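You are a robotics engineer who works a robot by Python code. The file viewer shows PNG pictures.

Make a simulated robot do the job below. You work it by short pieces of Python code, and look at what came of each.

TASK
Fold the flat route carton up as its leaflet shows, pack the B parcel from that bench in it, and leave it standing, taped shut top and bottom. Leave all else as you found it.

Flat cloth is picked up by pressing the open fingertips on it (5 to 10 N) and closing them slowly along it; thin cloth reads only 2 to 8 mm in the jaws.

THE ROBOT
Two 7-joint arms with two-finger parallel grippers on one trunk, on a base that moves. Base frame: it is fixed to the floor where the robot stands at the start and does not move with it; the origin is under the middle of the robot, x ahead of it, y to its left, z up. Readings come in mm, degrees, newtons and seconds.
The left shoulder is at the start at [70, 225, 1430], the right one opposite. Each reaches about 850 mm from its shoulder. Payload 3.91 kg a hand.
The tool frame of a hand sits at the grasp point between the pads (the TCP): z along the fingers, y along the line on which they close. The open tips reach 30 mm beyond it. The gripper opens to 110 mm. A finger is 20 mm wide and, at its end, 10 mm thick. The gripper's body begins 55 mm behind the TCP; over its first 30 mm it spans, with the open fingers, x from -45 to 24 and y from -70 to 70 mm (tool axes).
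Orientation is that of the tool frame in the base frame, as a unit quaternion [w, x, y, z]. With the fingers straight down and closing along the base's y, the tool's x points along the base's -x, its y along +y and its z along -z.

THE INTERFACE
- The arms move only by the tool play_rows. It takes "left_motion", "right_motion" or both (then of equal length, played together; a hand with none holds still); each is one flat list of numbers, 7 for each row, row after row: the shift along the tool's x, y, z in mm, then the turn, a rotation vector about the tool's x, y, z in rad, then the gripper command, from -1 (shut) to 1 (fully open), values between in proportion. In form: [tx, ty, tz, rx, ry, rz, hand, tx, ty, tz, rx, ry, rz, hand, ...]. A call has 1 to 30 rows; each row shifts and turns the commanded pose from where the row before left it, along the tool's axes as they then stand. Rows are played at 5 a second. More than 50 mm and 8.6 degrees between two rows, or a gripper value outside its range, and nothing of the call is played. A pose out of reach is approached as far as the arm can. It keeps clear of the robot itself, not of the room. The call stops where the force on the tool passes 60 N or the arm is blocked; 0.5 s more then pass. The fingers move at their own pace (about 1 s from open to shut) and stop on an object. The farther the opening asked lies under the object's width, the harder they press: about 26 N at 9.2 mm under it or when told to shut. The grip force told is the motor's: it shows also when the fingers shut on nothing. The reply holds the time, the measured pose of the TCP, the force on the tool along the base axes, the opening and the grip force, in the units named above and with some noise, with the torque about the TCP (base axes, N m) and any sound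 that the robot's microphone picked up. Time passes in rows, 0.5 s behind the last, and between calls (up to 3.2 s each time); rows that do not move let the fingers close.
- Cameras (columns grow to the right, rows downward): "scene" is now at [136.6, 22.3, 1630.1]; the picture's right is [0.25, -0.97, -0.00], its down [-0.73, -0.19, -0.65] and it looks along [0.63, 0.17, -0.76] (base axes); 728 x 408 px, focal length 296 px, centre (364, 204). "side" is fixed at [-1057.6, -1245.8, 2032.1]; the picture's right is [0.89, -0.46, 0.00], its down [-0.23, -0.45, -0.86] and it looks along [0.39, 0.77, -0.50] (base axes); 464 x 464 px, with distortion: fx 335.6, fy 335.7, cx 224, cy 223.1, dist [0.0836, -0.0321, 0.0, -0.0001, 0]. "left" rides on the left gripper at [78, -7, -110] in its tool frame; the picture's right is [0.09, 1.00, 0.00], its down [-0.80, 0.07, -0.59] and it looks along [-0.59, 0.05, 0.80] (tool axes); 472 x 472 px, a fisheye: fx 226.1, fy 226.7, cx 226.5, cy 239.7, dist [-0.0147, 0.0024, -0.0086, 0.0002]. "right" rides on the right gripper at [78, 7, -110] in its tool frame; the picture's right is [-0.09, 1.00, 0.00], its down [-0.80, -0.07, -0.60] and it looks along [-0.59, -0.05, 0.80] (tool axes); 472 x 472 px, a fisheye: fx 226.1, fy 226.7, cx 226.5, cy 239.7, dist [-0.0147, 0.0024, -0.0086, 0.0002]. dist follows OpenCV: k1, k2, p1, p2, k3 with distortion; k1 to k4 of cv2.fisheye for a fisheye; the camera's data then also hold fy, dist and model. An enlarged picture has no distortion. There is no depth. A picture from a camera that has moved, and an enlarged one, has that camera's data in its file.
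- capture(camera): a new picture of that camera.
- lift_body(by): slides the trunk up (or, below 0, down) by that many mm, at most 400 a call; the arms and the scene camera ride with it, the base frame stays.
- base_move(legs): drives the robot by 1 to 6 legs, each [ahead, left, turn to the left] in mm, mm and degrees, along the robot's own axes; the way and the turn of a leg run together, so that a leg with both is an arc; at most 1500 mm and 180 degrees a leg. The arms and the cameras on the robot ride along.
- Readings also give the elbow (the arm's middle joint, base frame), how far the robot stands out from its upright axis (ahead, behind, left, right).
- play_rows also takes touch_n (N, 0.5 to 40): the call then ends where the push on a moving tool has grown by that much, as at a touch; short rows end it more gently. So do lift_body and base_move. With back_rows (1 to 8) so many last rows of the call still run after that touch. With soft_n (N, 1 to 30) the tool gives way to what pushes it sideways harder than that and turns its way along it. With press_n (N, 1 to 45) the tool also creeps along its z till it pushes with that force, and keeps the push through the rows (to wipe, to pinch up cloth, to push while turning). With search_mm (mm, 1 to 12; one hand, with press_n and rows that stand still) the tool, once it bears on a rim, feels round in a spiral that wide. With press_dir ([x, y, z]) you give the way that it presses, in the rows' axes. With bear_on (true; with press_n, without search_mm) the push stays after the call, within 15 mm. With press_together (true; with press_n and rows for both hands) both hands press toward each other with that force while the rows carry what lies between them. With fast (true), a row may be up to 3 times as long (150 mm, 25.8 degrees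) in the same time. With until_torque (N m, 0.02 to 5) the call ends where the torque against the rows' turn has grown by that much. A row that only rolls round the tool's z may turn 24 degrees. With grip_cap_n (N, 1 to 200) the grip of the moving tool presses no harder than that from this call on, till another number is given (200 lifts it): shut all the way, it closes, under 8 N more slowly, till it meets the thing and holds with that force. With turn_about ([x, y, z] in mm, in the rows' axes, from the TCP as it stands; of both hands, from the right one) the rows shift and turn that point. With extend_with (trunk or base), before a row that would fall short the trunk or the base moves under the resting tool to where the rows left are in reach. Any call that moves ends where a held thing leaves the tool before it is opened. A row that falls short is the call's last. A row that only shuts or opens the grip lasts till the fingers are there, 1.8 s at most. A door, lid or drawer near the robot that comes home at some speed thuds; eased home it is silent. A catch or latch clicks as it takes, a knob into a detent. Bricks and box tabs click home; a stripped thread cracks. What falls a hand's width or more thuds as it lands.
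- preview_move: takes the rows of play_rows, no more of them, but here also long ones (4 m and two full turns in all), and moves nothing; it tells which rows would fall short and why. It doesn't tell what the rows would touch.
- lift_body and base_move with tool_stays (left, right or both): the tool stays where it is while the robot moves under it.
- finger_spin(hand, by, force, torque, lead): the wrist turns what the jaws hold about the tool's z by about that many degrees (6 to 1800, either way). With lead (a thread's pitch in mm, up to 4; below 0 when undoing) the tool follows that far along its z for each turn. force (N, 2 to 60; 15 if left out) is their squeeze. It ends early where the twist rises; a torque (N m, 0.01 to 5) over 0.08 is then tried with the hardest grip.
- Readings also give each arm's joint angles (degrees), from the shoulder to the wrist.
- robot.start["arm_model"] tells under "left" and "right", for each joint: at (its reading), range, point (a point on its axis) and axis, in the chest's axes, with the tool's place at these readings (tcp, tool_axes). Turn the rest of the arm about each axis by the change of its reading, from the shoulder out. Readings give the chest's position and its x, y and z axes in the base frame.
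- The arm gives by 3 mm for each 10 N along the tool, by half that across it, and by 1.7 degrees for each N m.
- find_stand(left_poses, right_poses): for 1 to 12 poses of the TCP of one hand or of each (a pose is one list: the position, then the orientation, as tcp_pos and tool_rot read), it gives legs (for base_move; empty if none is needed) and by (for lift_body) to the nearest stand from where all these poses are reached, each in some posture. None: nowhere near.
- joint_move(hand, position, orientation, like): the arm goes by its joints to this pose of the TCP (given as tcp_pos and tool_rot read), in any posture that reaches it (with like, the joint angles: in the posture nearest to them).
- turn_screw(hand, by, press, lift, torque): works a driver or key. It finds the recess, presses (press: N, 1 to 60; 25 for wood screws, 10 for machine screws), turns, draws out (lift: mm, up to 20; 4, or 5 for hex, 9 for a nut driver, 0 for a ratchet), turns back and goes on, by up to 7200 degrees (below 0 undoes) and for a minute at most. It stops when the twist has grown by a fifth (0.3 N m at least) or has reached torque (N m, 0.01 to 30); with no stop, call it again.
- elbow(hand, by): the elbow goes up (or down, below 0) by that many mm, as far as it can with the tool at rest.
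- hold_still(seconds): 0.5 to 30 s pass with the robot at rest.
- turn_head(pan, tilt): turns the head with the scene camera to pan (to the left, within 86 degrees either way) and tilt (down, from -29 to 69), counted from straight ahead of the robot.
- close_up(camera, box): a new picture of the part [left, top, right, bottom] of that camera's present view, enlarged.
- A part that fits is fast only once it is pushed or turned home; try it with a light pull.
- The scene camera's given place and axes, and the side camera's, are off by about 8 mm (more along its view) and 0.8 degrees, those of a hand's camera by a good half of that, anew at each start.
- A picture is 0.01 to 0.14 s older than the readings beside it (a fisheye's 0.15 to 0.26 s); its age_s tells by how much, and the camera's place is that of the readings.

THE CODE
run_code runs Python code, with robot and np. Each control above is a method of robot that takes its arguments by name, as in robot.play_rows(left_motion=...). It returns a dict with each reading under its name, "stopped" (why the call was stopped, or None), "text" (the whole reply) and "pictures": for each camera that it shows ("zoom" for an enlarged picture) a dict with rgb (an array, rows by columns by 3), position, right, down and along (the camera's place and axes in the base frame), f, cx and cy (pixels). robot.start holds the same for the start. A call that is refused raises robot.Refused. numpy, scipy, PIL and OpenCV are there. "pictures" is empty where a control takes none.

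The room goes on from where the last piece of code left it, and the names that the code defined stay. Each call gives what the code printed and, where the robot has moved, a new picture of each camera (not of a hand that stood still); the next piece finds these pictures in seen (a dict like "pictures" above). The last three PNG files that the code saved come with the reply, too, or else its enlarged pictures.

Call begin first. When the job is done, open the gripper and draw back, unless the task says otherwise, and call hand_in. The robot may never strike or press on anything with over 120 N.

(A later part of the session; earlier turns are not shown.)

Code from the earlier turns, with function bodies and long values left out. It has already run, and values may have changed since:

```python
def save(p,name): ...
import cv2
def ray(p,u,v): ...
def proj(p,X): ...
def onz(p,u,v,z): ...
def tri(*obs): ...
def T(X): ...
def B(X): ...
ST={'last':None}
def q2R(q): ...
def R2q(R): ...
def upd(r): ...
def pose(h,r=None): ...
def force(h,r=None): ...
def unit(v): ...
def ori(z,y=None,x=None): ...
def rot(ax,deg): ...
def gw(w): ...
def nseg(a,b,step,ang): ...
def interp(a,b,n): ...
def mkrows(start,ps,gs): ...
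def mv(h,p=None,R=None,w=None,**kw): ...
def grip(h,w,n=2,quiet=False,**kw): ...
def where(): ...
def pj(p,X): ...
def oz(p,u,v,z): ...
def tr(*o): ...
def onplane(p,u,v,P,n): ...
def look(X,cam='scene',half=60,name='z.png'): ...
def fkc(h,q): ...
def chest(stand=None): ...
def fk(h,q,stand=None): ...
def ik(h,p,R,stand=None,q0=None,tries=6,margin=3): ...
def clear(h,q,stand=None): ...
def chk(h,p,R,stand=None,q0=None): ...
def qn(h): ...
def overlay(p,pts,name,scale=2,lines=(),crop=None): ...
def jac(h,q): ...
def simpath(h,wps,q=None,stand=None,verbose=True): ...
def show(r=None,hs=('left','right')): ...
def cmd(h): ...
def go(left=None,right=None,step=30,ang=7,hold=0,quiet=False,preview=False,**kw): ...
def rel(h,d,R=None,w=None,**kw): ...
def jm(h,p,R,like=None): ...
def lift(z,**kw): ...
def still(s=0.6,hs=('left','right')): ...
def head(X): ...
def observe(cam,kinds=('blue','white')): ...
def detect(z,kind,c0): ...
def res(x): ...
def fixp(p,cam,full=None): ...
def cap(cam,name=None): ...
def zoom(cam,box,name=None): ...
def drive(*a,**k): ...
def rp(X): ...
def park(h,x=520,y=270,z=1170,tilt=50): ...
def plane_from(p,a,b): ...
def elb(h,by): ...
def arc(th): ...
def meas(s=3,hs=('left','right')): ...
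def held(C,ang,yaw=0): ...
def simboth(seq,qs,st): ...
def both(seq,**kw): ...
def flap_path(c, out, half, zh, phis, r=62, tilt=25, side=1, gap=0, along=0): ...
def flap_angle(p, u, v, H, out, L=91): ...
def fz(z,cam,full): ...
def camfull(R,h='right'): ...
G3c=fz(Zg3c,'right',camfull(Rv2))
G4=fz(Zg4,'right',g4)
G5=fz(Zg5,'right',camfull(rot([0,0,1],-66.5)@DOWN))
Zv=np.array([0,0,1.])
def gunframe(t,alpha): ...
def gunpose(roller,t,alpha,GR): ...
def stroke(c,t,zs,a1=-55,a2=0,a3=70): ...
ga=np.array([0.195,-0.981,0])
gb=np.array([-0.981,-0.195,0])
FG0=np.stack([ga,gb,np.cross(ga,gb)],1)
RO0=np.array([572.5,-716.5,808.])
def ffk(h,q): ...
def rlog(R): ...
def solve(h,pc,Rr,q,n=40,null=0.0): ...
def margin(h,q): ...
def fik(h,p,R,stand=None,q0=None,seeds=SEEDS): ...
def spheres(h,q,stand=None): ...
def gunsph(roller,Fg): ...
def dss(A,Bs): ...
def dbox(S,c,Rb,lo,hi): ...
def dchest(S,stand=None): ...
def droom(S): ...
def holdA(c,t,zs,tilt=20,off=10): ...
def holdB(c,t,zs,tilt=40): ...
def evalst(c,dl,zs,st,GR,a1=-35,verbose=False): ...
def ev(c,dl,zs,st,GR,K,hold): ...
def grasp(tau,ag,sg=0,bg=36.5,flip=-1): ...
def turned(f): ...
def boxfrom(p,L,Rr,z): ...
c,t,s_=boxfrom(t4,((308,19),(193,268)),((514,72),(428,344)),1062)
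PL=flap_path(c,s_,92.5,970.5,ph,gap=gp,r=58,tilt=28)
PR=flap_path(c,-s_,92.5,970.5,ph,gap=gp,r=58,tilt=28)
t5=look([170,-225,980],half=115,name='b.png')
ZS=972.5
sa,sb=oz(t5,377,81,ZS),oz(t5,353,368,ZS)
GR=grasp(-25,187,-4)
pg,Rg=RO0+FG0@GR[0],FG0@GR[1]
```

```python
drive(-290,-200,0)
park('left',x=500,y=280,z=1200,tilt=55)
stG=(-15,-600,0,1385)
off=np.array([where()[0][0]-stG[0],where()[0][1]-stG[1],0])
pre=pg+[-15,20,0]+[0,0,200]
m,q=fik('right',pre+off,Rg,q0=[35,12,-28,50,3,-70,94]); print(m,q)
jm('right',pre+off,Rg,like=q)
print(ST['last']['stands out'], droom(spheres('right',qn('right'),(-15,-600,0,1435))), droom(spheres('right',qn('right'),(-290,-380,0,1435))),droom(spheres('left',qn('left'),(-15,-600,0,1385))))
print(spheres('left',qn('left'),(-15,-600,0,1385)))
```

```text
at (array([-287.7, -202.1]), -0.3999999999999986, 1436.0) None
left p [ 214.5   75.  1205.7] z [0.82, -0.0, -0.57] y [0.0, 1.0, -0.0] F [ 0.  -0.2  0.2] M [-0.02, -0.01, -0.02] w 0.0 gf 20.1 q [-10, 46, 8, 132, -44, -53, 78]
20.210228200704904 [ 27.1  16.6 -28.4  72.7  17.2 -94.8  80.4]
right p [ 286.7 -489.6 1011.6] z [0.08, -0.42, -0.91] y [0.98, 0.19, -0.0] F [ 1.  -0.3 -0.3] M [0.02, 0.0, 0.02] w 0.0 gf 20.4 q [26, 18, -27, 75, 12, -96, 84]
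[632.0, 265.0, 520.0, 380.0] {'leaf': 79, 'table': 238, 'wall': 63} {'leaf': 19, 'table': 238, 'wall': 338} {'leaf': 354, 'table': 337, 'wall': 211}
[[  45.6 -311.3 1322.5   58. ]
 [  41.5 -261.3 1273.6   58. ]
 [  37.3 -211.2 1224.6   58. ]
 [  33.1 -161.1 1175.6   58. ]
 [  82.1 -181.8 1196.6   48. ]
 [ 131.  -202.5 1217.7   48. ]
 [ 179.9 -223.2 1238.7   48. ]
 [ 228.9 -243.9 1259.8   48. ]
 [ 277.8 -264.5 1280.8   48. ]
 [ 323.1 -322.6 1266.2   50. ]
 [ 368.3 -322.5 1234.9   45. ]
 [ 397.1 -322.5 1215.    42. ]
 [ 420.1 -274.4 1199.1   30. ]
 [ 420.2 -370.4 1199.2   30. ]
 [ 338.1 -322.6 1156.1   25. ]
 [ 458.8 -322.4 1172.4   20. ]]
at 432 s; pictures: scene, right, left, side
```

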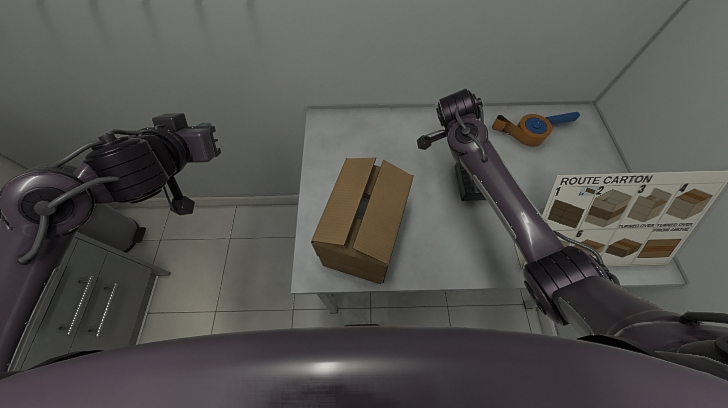

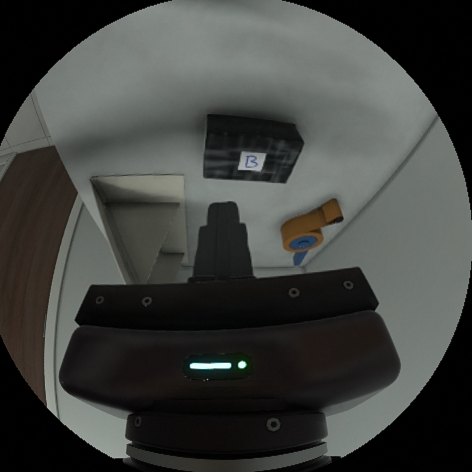

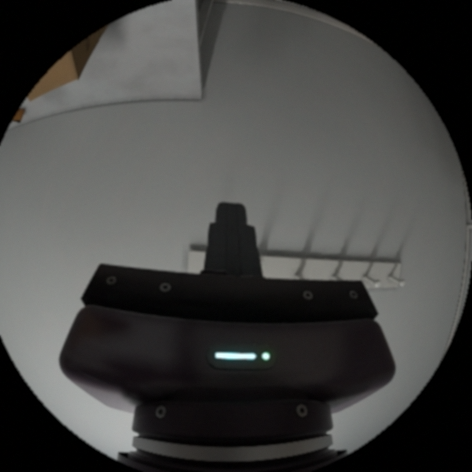

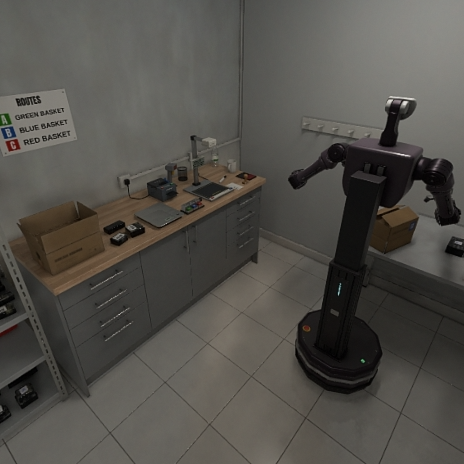

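```python
def pathclear(P,z=None,a=None):
    p0,a0,z0=where(); pts=[p0]+[np.array(x,float) for x in P]; w={}
    for A,B_ in zip(pts[:-1],pts[1:]):
        for f in np.linspace(0,1,8):
            x=A+(B_-A)*f; st=(x[0],x[1],a0 if a is None else a,z or z0)
            for h in ('left','right'):
                for k,v in droom(spheres(h,qn(h),st)).items(): w[h[0]+k]=min(w.get(h[0]+k,1e9),v)
            w['leg']=min(w.get('leg',1e9),int(np.hypot(x[0]-45,x[1]+65)))
    return w
P=[(-150,-330),(-20,-420),(-20,-600)]; w=pathclear(P); print(w)
if min(w.values())>35:
    for x in P: drive(*x)
    grip('right',60,n=2)
    hv=look(pg,'right',half=100,name='a.png')
```

```text
{'lleaf': 368, 'ltable': 387, 'lwall': 214, 'rleaf': 79, 'rtable': 238, 'rwall': 70, 'leg': 327}
at (array([-151.2, -327.3]), -0.09999999999999787, 1435.8) None
at (array([ -21. , -420.9]), -0.29999999999999716, 1434.5) None
at (array([ -17.7, -602. ]), -0.29999999999999716, 1435.6) None
right p [ 555.8 -890.3 1012.3] z [0.07, -0.42, -0.9] y [0.98, 0.19, -0.01] F [-0.2 -0.7  0.3] M [-0.02, -0.0, 0.02] w 59.5 gf 0.1 q [26, 17, -27, 75, 12, -96, 84]
at 439 s; pictures: scene, right, left, side, a.png
```

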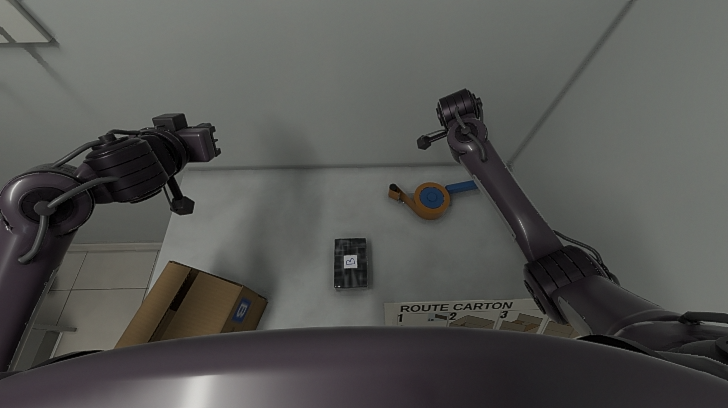

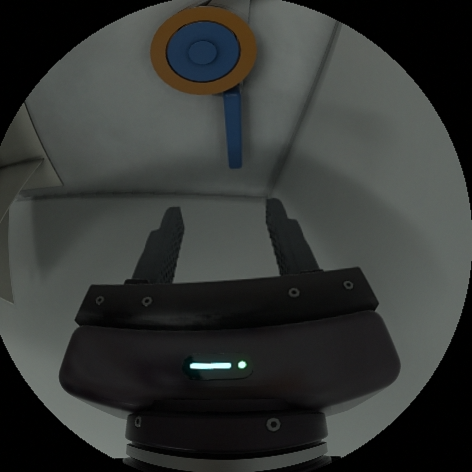

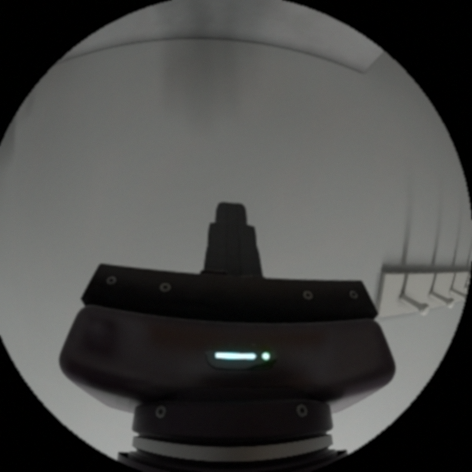

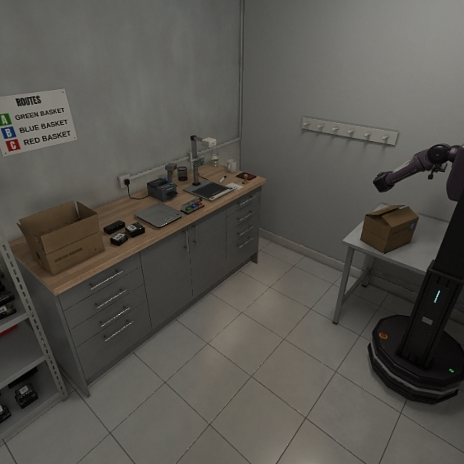

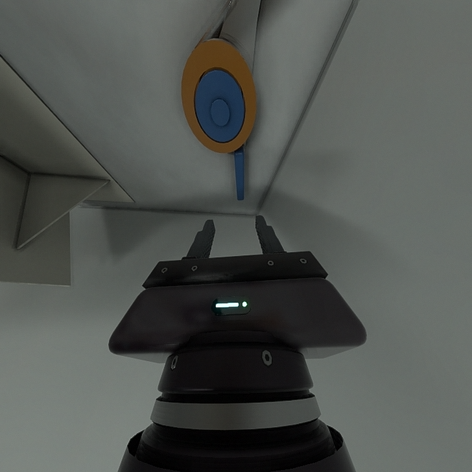

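```python
hs1=look([570,-860,810],half=65,name='c.png')
mv('right',pg+[0,0,110],Rg,step=20,quiet=True)
lift(1385); show(hs=('right',)); print(droom(spheres('right',qn('right'))))
mv('right',pg+[0,0,58],Rg,step=10,hold=2)
hv2=look(pg+[0,0,10],'right',half=60,name='a.png')
rq=cap('right'); overlay(rq,[RO0+FG0@[a_,b_,-17] for a_ in (160,187,294) for b_ in (26,47)]+[RO0+FG0@[103.4,61.9,-30]],'b.png')
```

```text
at (array([ -17.7, -601.9]), -0.29999999999999716, 1386.7) None
right p [ 572.3 -906.4  871.5] z [0.09, -0.41, -0.91] y [0.98, 0.2, 0.01] F [-0.3 -0.2 -0.4] M [-0.01, -0.01, 0.0] w 59.5 gf 0.1 q [29, 12, -26, 53, 11, -78, 85]
{'leaf': 35, 'table': 97, 'wall': 50}
right p [ 574.8 -907.2  869.6] z [0.08, -0.41, -0.91] y [0.98, 0.19, -0.0] F [ 1.  -0.3  0.8] M [-0.03, -0.03, -0.01] w 59.5 gf 0.1 q [30, 12, -26, 52, 11, -78, 85]
at 444 s; pictures: scene, right, left, side, c.png, a.png, b.png
```

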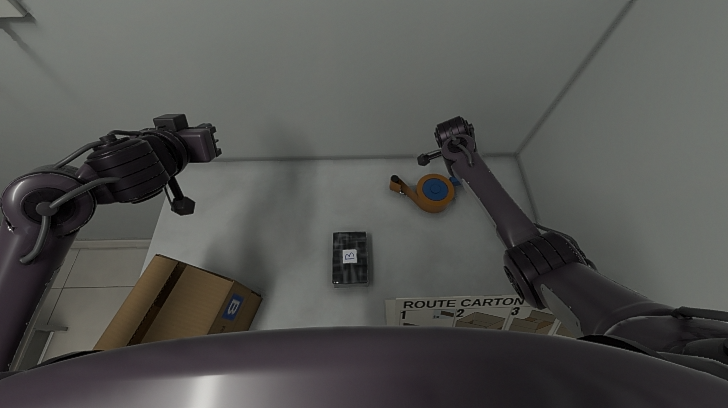

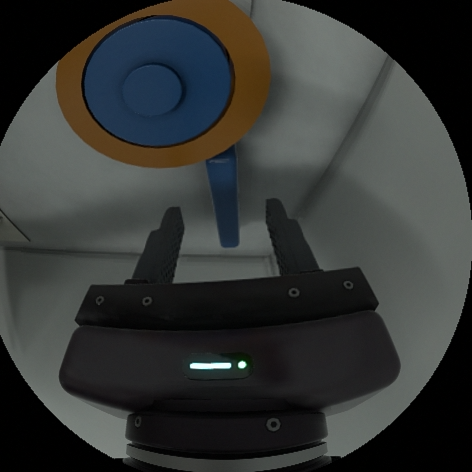

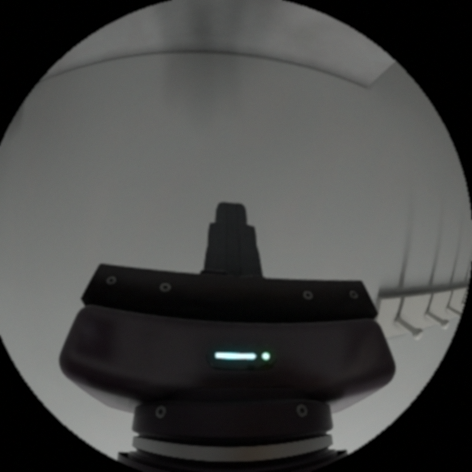

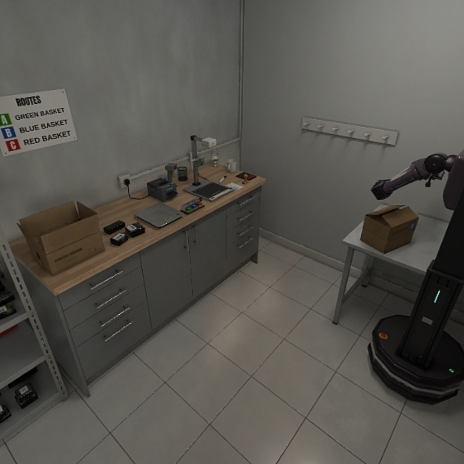

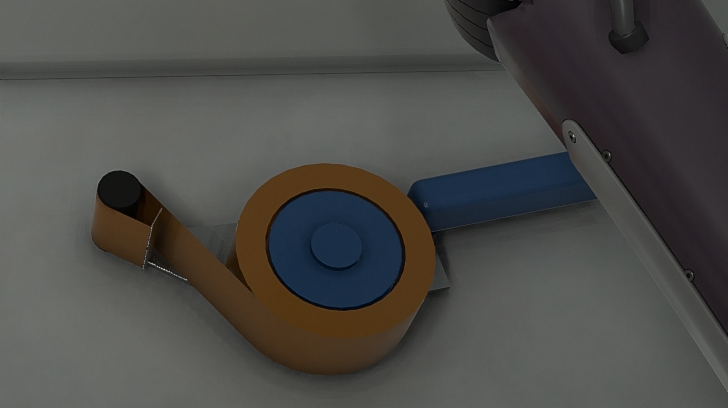

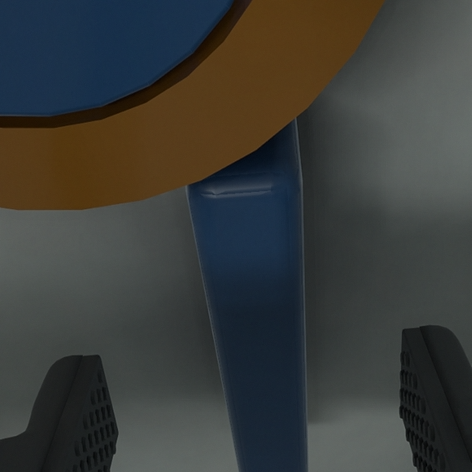

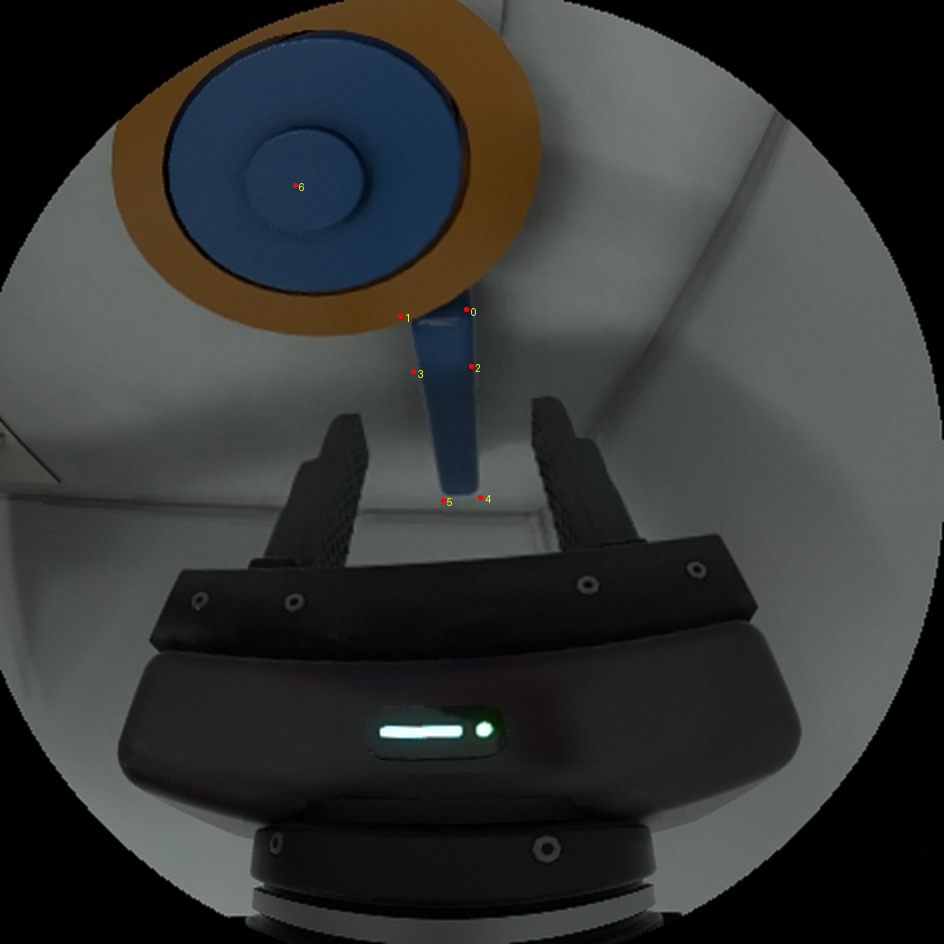

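```python
def ingun(X): return FG0.T@(np.array(X)-RO0)
X,e=tr((hs1,336,244),(rq,152.5,90)); print('hub',X,e,ingun(X))
X,e=tr((hs1,119,189),(G4,228,313),(G3c,282,168),(G5,306,74)); print('roller',X,e,ingun(X))
print('roller from scene',ingun(oz(hs1,119,189,836)),'blade',ingun(oz(hs1,153,224,837)),'blade low',ingun(oz(hs1,144,269,782)),'blade root',ingun(oz(hs1,161,209,837)))
X,e=tr((hs1,427,204),(hv2,204,195)); print('handle corner',X,e,ingun(X))
for z in (820,825): print(z,[ingun(oz(rq,u/2-.5,v/2-.5,z)) for u,v in ((413,320),(472,315),(440,490),(479,490))],[ingun(oz(hs1,u,v,z)) for u,v in ((418,181),(567,152))])
print('roll',[ingun(oz(rq,u/2,v/2,833)) for u,v in ((112,165),(542,150),(320,336))])
```

```text
hub [ 533.8 -830.9  834.8] [0.4, 0.4] [104.7  60.2 -26.8]
roller [ 573.2 -716.   835.1] [0.8, 0.7, 1.1, 1.3] [ -0.4  -0.7 -27.1]
roller from scene [ -0.2   0.5 -28. ] blade [ 11.5  26.6 -29. ] blade low [12.6 25.2 26. ] blade root [ 18.4  18.5 -29. ]
handle corner [ 564.4 -889.3  822.1] [0.0, 0.0] [167.9  41.6 -14.1]
820 [array([166.6,  44.2, -12. ]), array([166.9,  24.4, -12. ]), array([291.3,  48.4, -12. ]), array([294.9,  26.5, -12. ])] [array([169.3,  25.2, -12. ]), array([258.7,  26.5, -12. ])]
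825 [array([162.3,  43.5, -17. ]), array([162.5,  24.5, -17. ]), array([281.6,  47.5, -17. ]), array([285.1,  26.6, -17. ])] [array([167. ,  27.8, -17. ]), array([255.9,  29.1, -17. ])]
roll [array([ 80.6, 108.8, -25. ]), array([104.1,   5.7, -25. ]), array([157.2,  71.7, -25. ])]
at 444 s; pictures: none, as the robot has not moved
```

```python
dth=np.radians(1.3); ga2=ga*np.cos(dth)+gb*np.sin(dth); gb2=gb*np.cos(dth)-ga*np.sin(dth)
FG0=np.stack([ga2,gb2,np.cross(ga2,gb2)],1); RO0=np.array([572.8,-716.3,808.])
GR=grasp(-25,188,-5.5,bg=30.5); pg,Rg=RO0+FG0@GR[0],FG0@GR[1]; print(pg)
mv('right',pg+[0,0,45],Rg,w=46,step=10,hold=2,quiet=True)
r=mv('right',pg,Rg,step=4,touch_n=5)
print(droom(spheres('right',qn('right'))))
if not r['bad']:
    grip('right',0,n=4); meas(1.5,('right',))
rq=cap('right')
```

```text
[ 575.2 -906.8  813.5]
right p [ 575.  -906.8  812.6] z [0.07, -0.42, -0.91] y [0.98, 0.18, -0.01] F [-0.4 -0.8  0. ] M [-0.01, 0.03, -0.01] w 45.6 gf 0.0 q [37, 6, -27, 30, 10, -65, 88]
{'leaf': 63, 'table': 39, 'wall': 44}
right p [ 575.2 -906.6  812.7] z [0.07, -0.42, -0.91] y [0.98, 0.17, -0.0] F [-0.7 -1.2  0.2] M [-0.18, -0.15, 0.03] w 21.9 gf 25.7 q [37, 6, -27, 30, 11, -65, 88]
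   right [ 575.2 -906.7  812.7] F [0.66, 0.81, 0.2] M [-0.212, -0.042, -0.03]
at 451 s; pictures: scene, right, side
```

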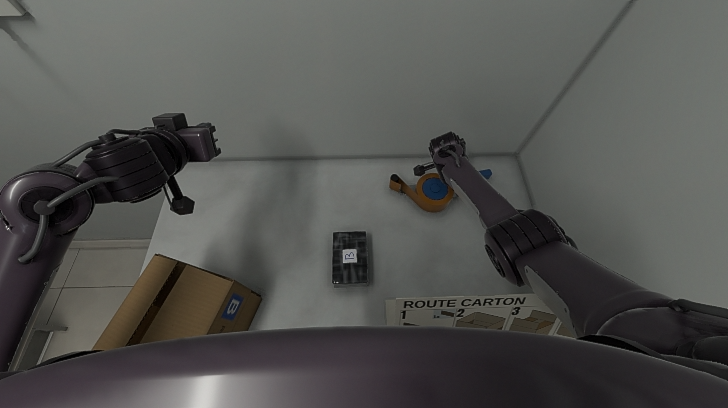

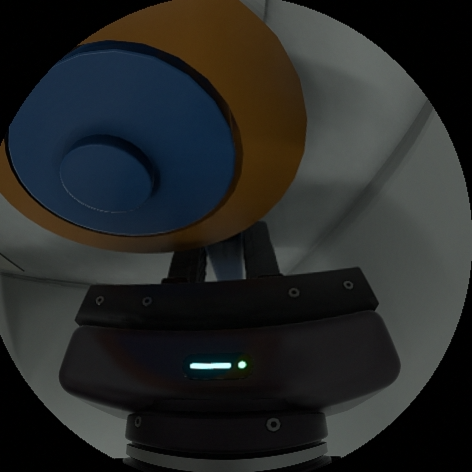

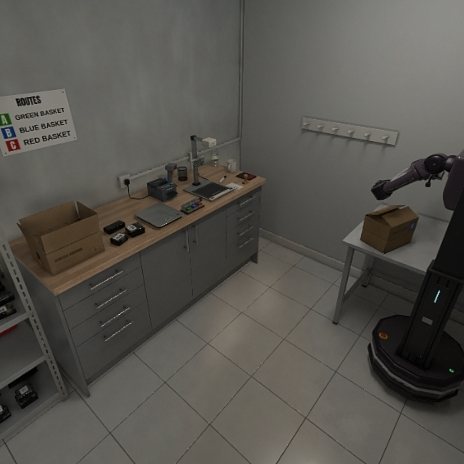

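```python
GUNPICK=pose('right'); ref0=cap('right')
def hub(p=None):
    p=p or cap('right'); im=p['rgb'].astype(float); m=(im[...,2]>im[...,0]*1.3)&(im[...,2]>18); m[243:]=0
    n,l,st_,ce=cv2.connectedComponentsWithStats(cv2.morphologyEx(m.astype(np.uint8),cv2.MORPH_OPEN,np.ones((5,5)))); i=1+np.argmax(st_[1:,4]); return np.round(ce[i],1).tolist(),st_[i].tolist()
print(hub(ref0))
lift(1435); meas(2,('right',)); print(hub()); show(hs=('right',))
```

```text
([121.5, 141.4], [8, 41, 227, 194, 32950])
at (array([ -17.7, -602. ]), -0.29999999999999716, 1435.4) None
   right [ 576.6 -907.9  861.9] F [0.34, 0.83, -3.5] M [-0.25, -0.135, 0.01]
([121.9, 143.0], [8, 47, 229, 188, 32624])
right p [ 576.6 -907.9  861.9] z [0.07, -0.41, -0.91] y [0.98, 0.17, -0.01] F [ 0.3  0.8 -3.5] M [-0.25, -0.13, 0.01] w 21.9 gf 25.6 q [37, 6, -27, 30, 10, -65, 89]
at 454 s; pictures: scene, right, left, side
```

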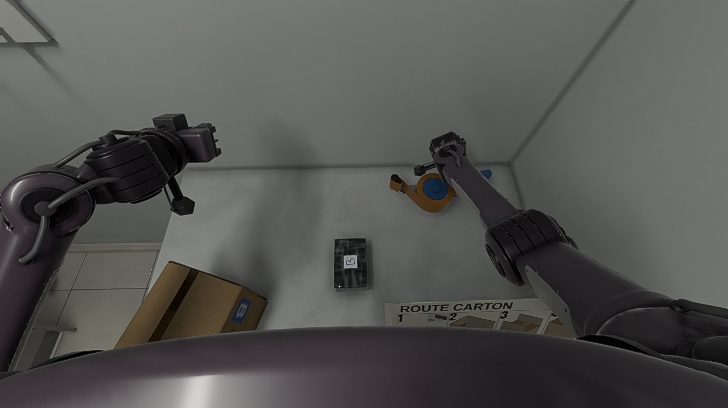

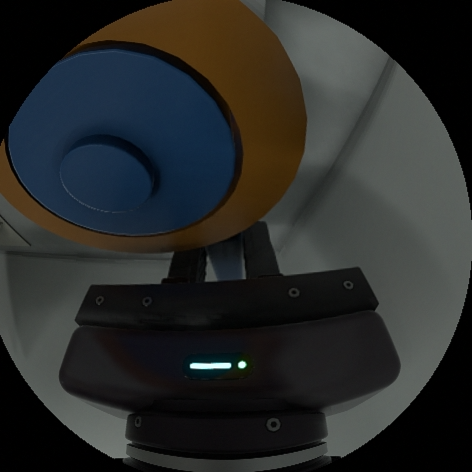

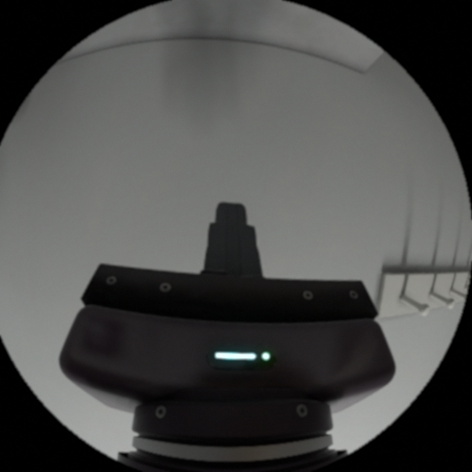

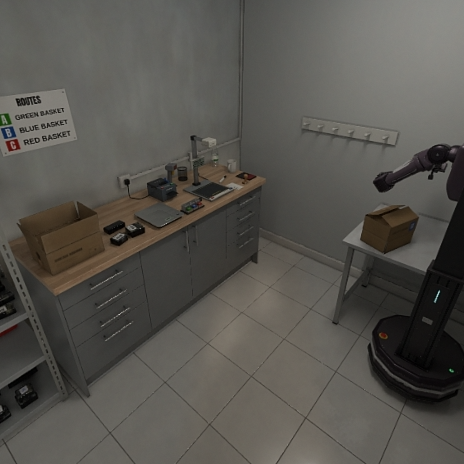

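```python
Hp,HRm=GUNPICK
GRm=(FG0.T@(Hp-RO0),FG0.T@HRm); print(GRm[0])
rel('right',[-20,20,130],step=20,quiet=True)
P=[(-30,-430),(-100,-380)]; w=pathclear(P); print(w)
for x in P: drive(*x)
c=np.array([167.4,-223.4,ZS]); t=rot([0,0,1],160.3)@[1,0,0]; s_=np.cross(t,Zv)
_,Rt=gunpose(c,t,-35,GRm)
pt_=np.array([480,-540,1170.])
print(fik('right',pt_,Rt)); show(hs=('right',))
p,R=cmd('right'); mid=interp((p,R),(pt_,Rt),2)[0]
q=simpath('right',[(mid[0]+[0,0,20],mid[1]),(pt_,Rt)])
go(right=[(mid[0]+[0,0,20],mid[1]),(pt_,Rt)],preview=True,ang=8)
for pp,RRr in interp((p,R),(pt_,Rt),6):
    Fg=RRr@GRm[1].T; ro=pp-Fg@GRm[0]; print(ro,ro+Fg@[294,30,0])
```

```text
[188.   30.5  -4.7]
{'lleaf': 367, 'ltable': 387, 'lwall': 212, 'rleaf': 78, 'rtable': 219, 'rwall': 66, 'leg': 346}
at (array([ -34.2, -428.9]), -0.1999999999999993, 1436.0) None
at (array([ -98.6, -378.7]), -0.09999999999999787, 1435.7) None
(np.float64(51.76717122285864), array([ 16.3,  39.8, -35.1,  79.3,  -3.4,  49.9,  81.4]))
right p [ 476.6 -661.8  992.7] z [0.07, -0.42, -0.91] y [0.98, 0.18, -0.0] F [ 0.3  0.5 -5. ] M [-0.29, -0.13, 0.0] w 21.9 gf 26.5 q [26, 16, -28, 71, 16, -93, 83]
sim right err 0.0 q [12, 27, -12, 76, -39, 45, 57] elb [  43.2 -738.6 1176.9] {'leaf': 37, 'table': 175, 'wall': 155} lim [59, 38, 119, 37, 45, 24, 90]
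every row is in reach
[ 427.8 -461.  1023. ] [ 523.8 -740.5 1019.6]
[ 384.5 -458.3 1042.7] [ 546.  -705.2 1060.2]
[ 351.9 -464.4 1049.5] [ 559.8 -666.4 1107.2]
[ 335.1 -475.  1046.7] [ 563.2 -626.7 1157.8]
[ 336.7 -485.4 1039.5] [ 555.7 -589.  1208.9]
[ 356.5 -490.8 1033.5] [ 538.5 -555.9 1257.2]
at 460 s; pictures: scene, right, left, side
```

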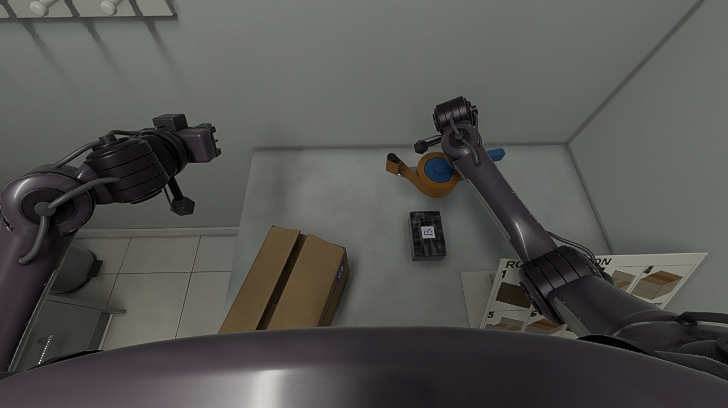

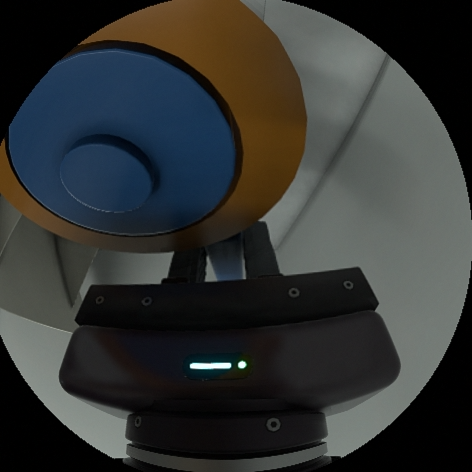

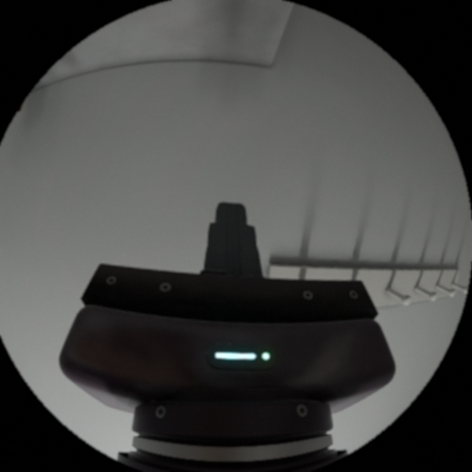

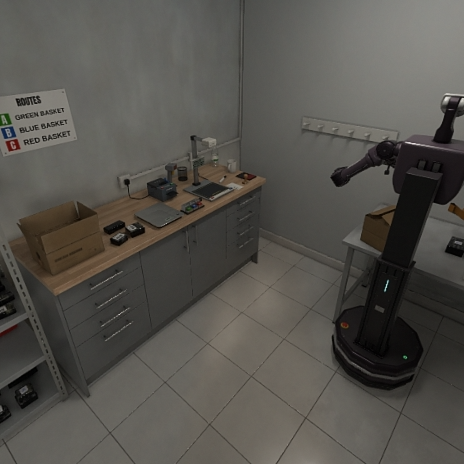

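```python
pt_=np.array([480,-520,1200.]); mid=interp((p,R),(pt_,Rt),2)[0]
mv('right',mid[0]+[0,0,20],mid[1],ang=5,step=20); print(droom(spheres('right',qn('right'))))
simpath('right',[(pt_,Rt)])
mv('right',pt_,Rt,ang=5,step=20,hold=2); print(droom(spheres('right',qn('right'))),hub())
def gunnow():
    p,R=pose('right'); Fg=R@GRm[1].T; return p-Fg@GRm[0],Fg
def gunlines(ro,Fg):
    L=[]
    for s0 in (-27,27):
        C=[ro+Fg@[12*np.cos(x),12*np.sin(x),s0] for x in np.linspace(0,2*np.pi,13)]; L+=list(zip(C[:-1],C[1:]))
    L.append((ro+Fg@[12,26.3,-27],ro+Fg@[12,26.3,27])); return L
ro,Fg=gunnow(); head(ro); z_=look(ro+Fg@[60,20,0],half=70); overlay(z_,[],'a.png',scale=1,lines=gunlines(ro,Fg))
```

```text
right p [ 478.8 -589.6 1116.4] z [0.87, 0.15, -0.46] y [0.27, 0.64, 0.72] F [ 1.   0.4 -4.2] M [-0.16, -0.23, 0.02] w 21.9 gf 25.7 q [-6, 16, -4, 111, -14, -39, 75]
{'leaf': 89, 'table': 308, 'wall': 219}
sim right err 0.0 q [11, 26, -10, 83, -38, 39, 60] elb [  38.8 -731.7 1172. ] {'leaf': 51, 'table': 273, 'wall': 183} lim [59, 39, 137, 33, 46, 76, 97]
right p [ 480.2 -518.9 1199.4] z [0.54, 0.77, 0.34] y [-0.77, 0.28, 0.58] F [-0.2 -0.1 -3.6] M [-0.1, -0.07, 0.01] w 21.9 gf 26.0 q [9, 26, -10, 85, -37, 38, 61]
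{'leaf': 68, 'table': 298, 'wall': 189} ([121.1, 140.8], [10, 49, 225, 184, 29571])
at 469 s; pictures: scene, right, side, z.png, a.png
```

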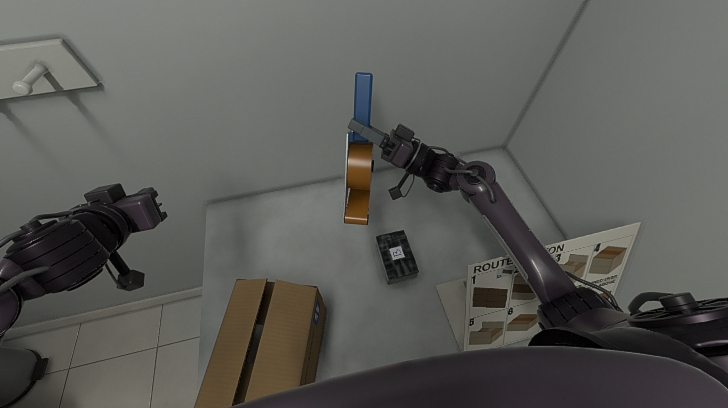

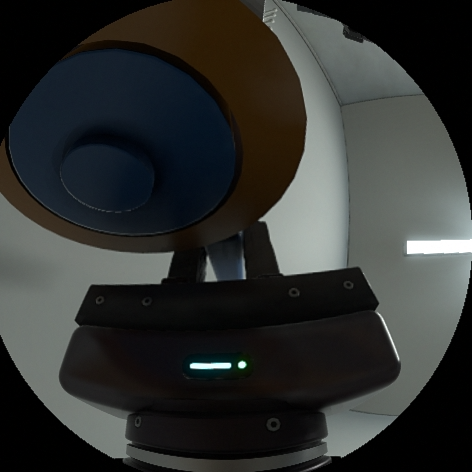

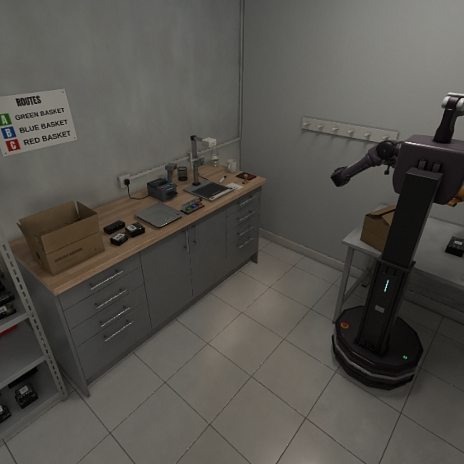

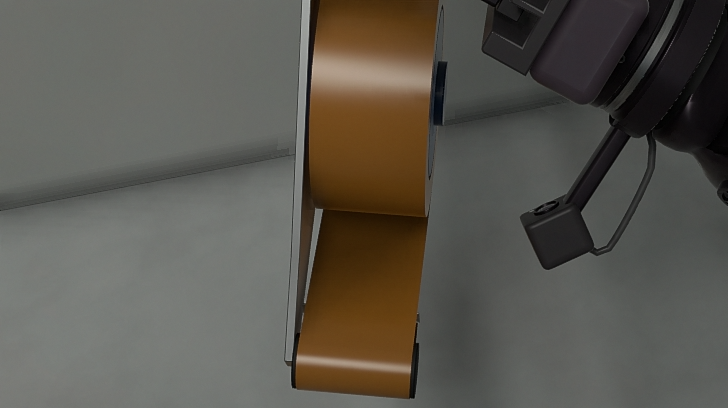

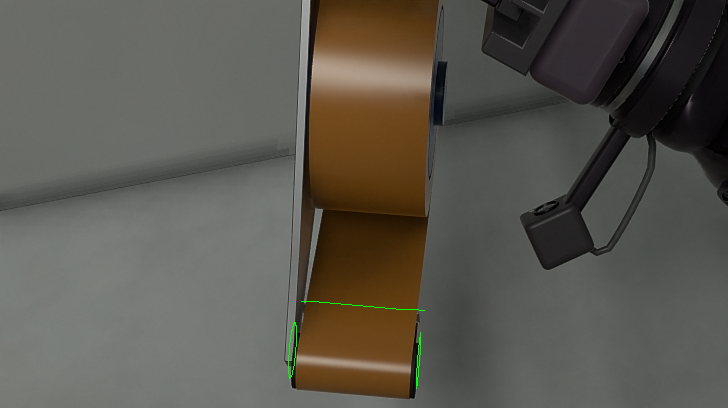

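```python
zA=z_; poseA=pose('right')
K1=[(-165,-55,-35),(-140,0,-35),(-70,12,5)]; K2=[(-50,12,10),(90,12,30),(140,0,65),(140,-65,65),(150,-65,25)]
for st in ((-250,-200,0,1290),(-230,-220,0,1320),(-270,-160,0,1290),(-250,-200,0,1350),(-220,-240,0,1370),(-260,-230,10,1300)):
    print(st,ev(c,19.7,ZS,st,GRm,K1,'A'))
for st in ((-420,-200,0,1300),(-450,-200,0,1290),(-450,-250,0,1320),(-420,-260,10,1320),(-440,-300,15,1300),(-470,-230,0,1260)):
    print(st,ev(c,19.7,ZS,st,GRm,K2,'B'))
```

```text
(-250, -200, 0, 1290) (np.float64(21.64393814204244), (18, [36, 109, 18, 89]))
(-230, -220, 0, 1320) (np.float64(21.631247086043594), (17, [36, 92, 18, 84]))
(-270, -160, 0, 1290) (np.float64(21.717916499040665), (17, [25, 126, 18, 105]))
(-250, -200, 0, 1350) (np.float64(-13.964071048851235), (19, [19, -27, 51, 103]))
(-220, -240, 0, 1370) (np.float64(-17.28150657285836), (21, [28, -34, 51, 88]))
(-260, -230, 10, 1300) (np.float64(21.696367817369826), (18, [32, 122, 18, 79]))
(-420, -200, 0, 1300) (np.float64(17.201198754004977), (21, [25, 34, 60, 160]))
(-450, -200, 0, 1290) (np.float64(18.250581127896766), (12, [28, 64, 60, 160]))
(-450, -250, 0, 1320) (np.float64(13.285413074597358), (8, [33, 64, 60, 160]))
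(-420, -260, 10, 1320) (np.float64(6.326774651292524), (4, [26, 55, 60, 160]))
(-440, -300, 15, 1300) (np.float64(-215.00787735038207), (-143, [26, 58, 37, 160]))
(-470, -230, 0, 1260) (np.float64(9.049330663372274), (6, [30, 84, 60, 160]))
at 469 s; pictures: none, as the robot has not moved
```

```python
rel('right',[40,0,15],quiet=True)
P=[(-200,-300),(-250,-200)]; print(pathclear(P))
for x in P: drive(*x)
tg=gunpose(c-t*205+Zv*100,t,-20,GRm)
simpath('right',[tg]); r=mv('right',*tg,step=20,ang=5)
if not r['bad']:
    lift(1300); print(droom(spheres('right',qn('right'))))
    head([230,-240,960]); upd(robot.hold_still(seconds=0.5))
    ro,Fg=gunnow(); print(ro); zB=look(ro+Fg@[30,20,0],half=65); overlay(zB,[],'a.png',scale=1,lines=gunlines(ro,Fg)); poseB=pose('right')
```

```text
{'lleaf': 532, 'ltable': 396, 'lwall': 294, 'rleaf': 80, 'rtable': 313, 'rwall': 150, 'leg': 324}
at (array([-197. , -301.4]), -0.3999999999999986, 1436.0) None
at (array([-253.7, -199.9]), -0.29999999999999716, 1435.5) None
sim right err 0.1 q [47, 21, -33, 43, -37, 57, 48] elb [  28.9 -526.7 1254.5] {'leaf': 123, 'table': 293, 'wall': 205} lim [89, 44, 114, 41, 46, 58, 114]
right p [ 446.6 -330.6 1238.7] z [0.45, 0.8, 0.4] y [-0.88, 0.32, 0.34] F [-0.5  0.2 -4.7] M [-0.01, 0.0, 0.01] w 21.9 gf 26.0 q [43, 23, -30, 48, -37, 54, 48]
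at (array([-253.5, -200.1]), -0.29999999999999716, 1303.5) None
{'leaf': 83, 'table': 189, 'wall': 211}
[ 360.3 -293.7  939.7]
at 480 s; pictures: scene, right, left, side, z.png, a.png
```

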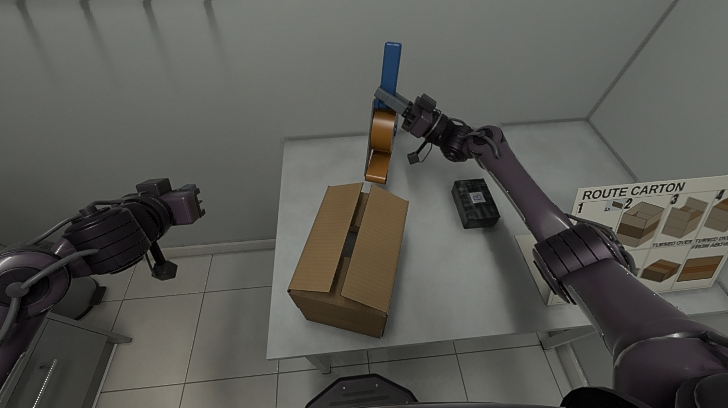

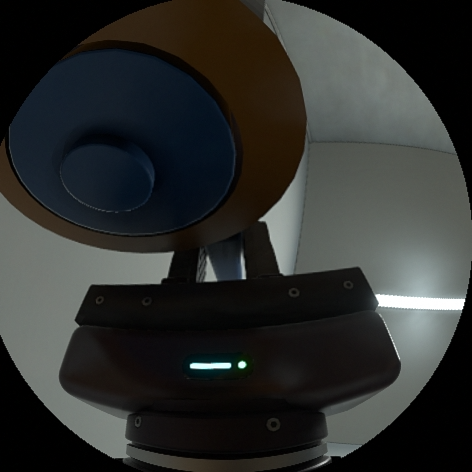

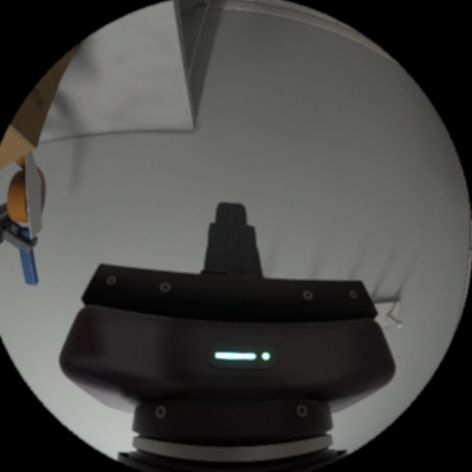

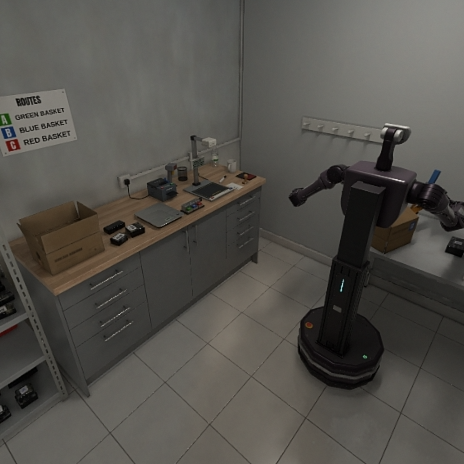

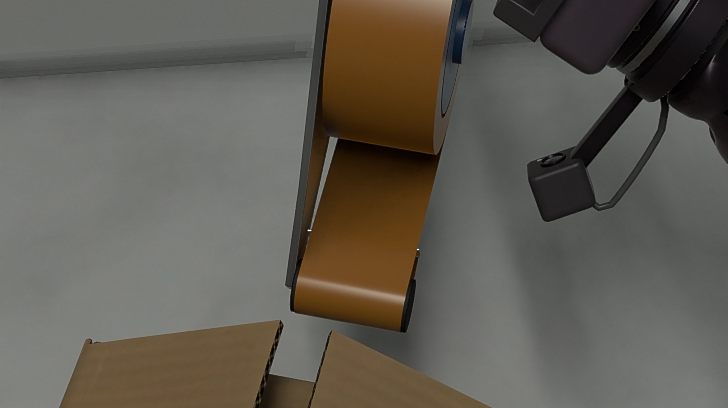

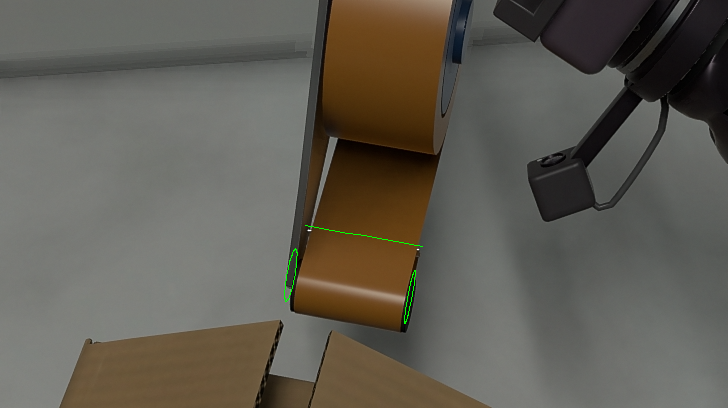

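```python
tg1=gunpose(c-t*205+Zv*60,t,-20,GRm); tg2=gunpose(c-t*230+Zv*90,t,50,GRm)
simpath('right',[tg1,tg2]); go(right=[tg1,tg2],step=20,ang=5,hold=3)
Rlv=ori(unit(-s_*0.75-t*0.6-Zv*0.25),x=-Zv); plv=np.array([290,-130,1110.])
m,q=fik('left',plv,Rlv); print(m,q); simpath('left',[(plv,Rlv)])
mv('left',plv,Rlv,w=100,hold=4)
ro,Fg=gunnow(); zC=look(ro+Fg@[40,20,0],half=65); overlay(zC,[],'a.png',scale=1,lines=gunlines(ro,Fg)); poseC=pose('right')
zD=look(ro+Fg@[50,20,0],'left',half=65); overlay(zD,[],'b.png',scale=2,lines=gunlines(ro,Fg))
```

```text
sim right err 0.0 q [39, 44, -40, 93, -30, 53, 3] elb [ -36.5 -627.2 1139.8] {'leaf': 80, 'table': 186, 'wall': 205} lim [104, 46, 107, 49, 44, 61, 118]
right p [ 264.3 -263.8 1205.1] z [-0.01, 0.96, 0.27] y [-0.6, 0.21, -0.77] F [ 0.   0.3 -3.9] M [0.11, 0.28, 0.02] w 21.9 gf 26.1 q [37, 45, -38, 96, -31, 53, 2]
42.69138873554111 [ 36.5  49.8 -39.2 101.3 -40.8  18.1  51.6]
sim left err 0.0 q [27, 37, -20, 99, -59, 10, 42] elb [ -55.9  198.  1096.3] {'leaf': 506, 'table': 234, 'wall': 349} lim [55, 60, 127, 12, 25, 67, 98]
left p [ 291.8 -130.3 1112.5] z [0.32, -0.92, -0.25] y [0.94, 0.33, -0.0] F [-0.1 -1.8 -0.1] M [0.0, 0.0, 0.04] w 100.2 gf 0.1 q [26, 37, -18, 102, -59, 9, 43]
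at 490 s; pictures: scene, right, left, side, a.png, z.png, b.png
```

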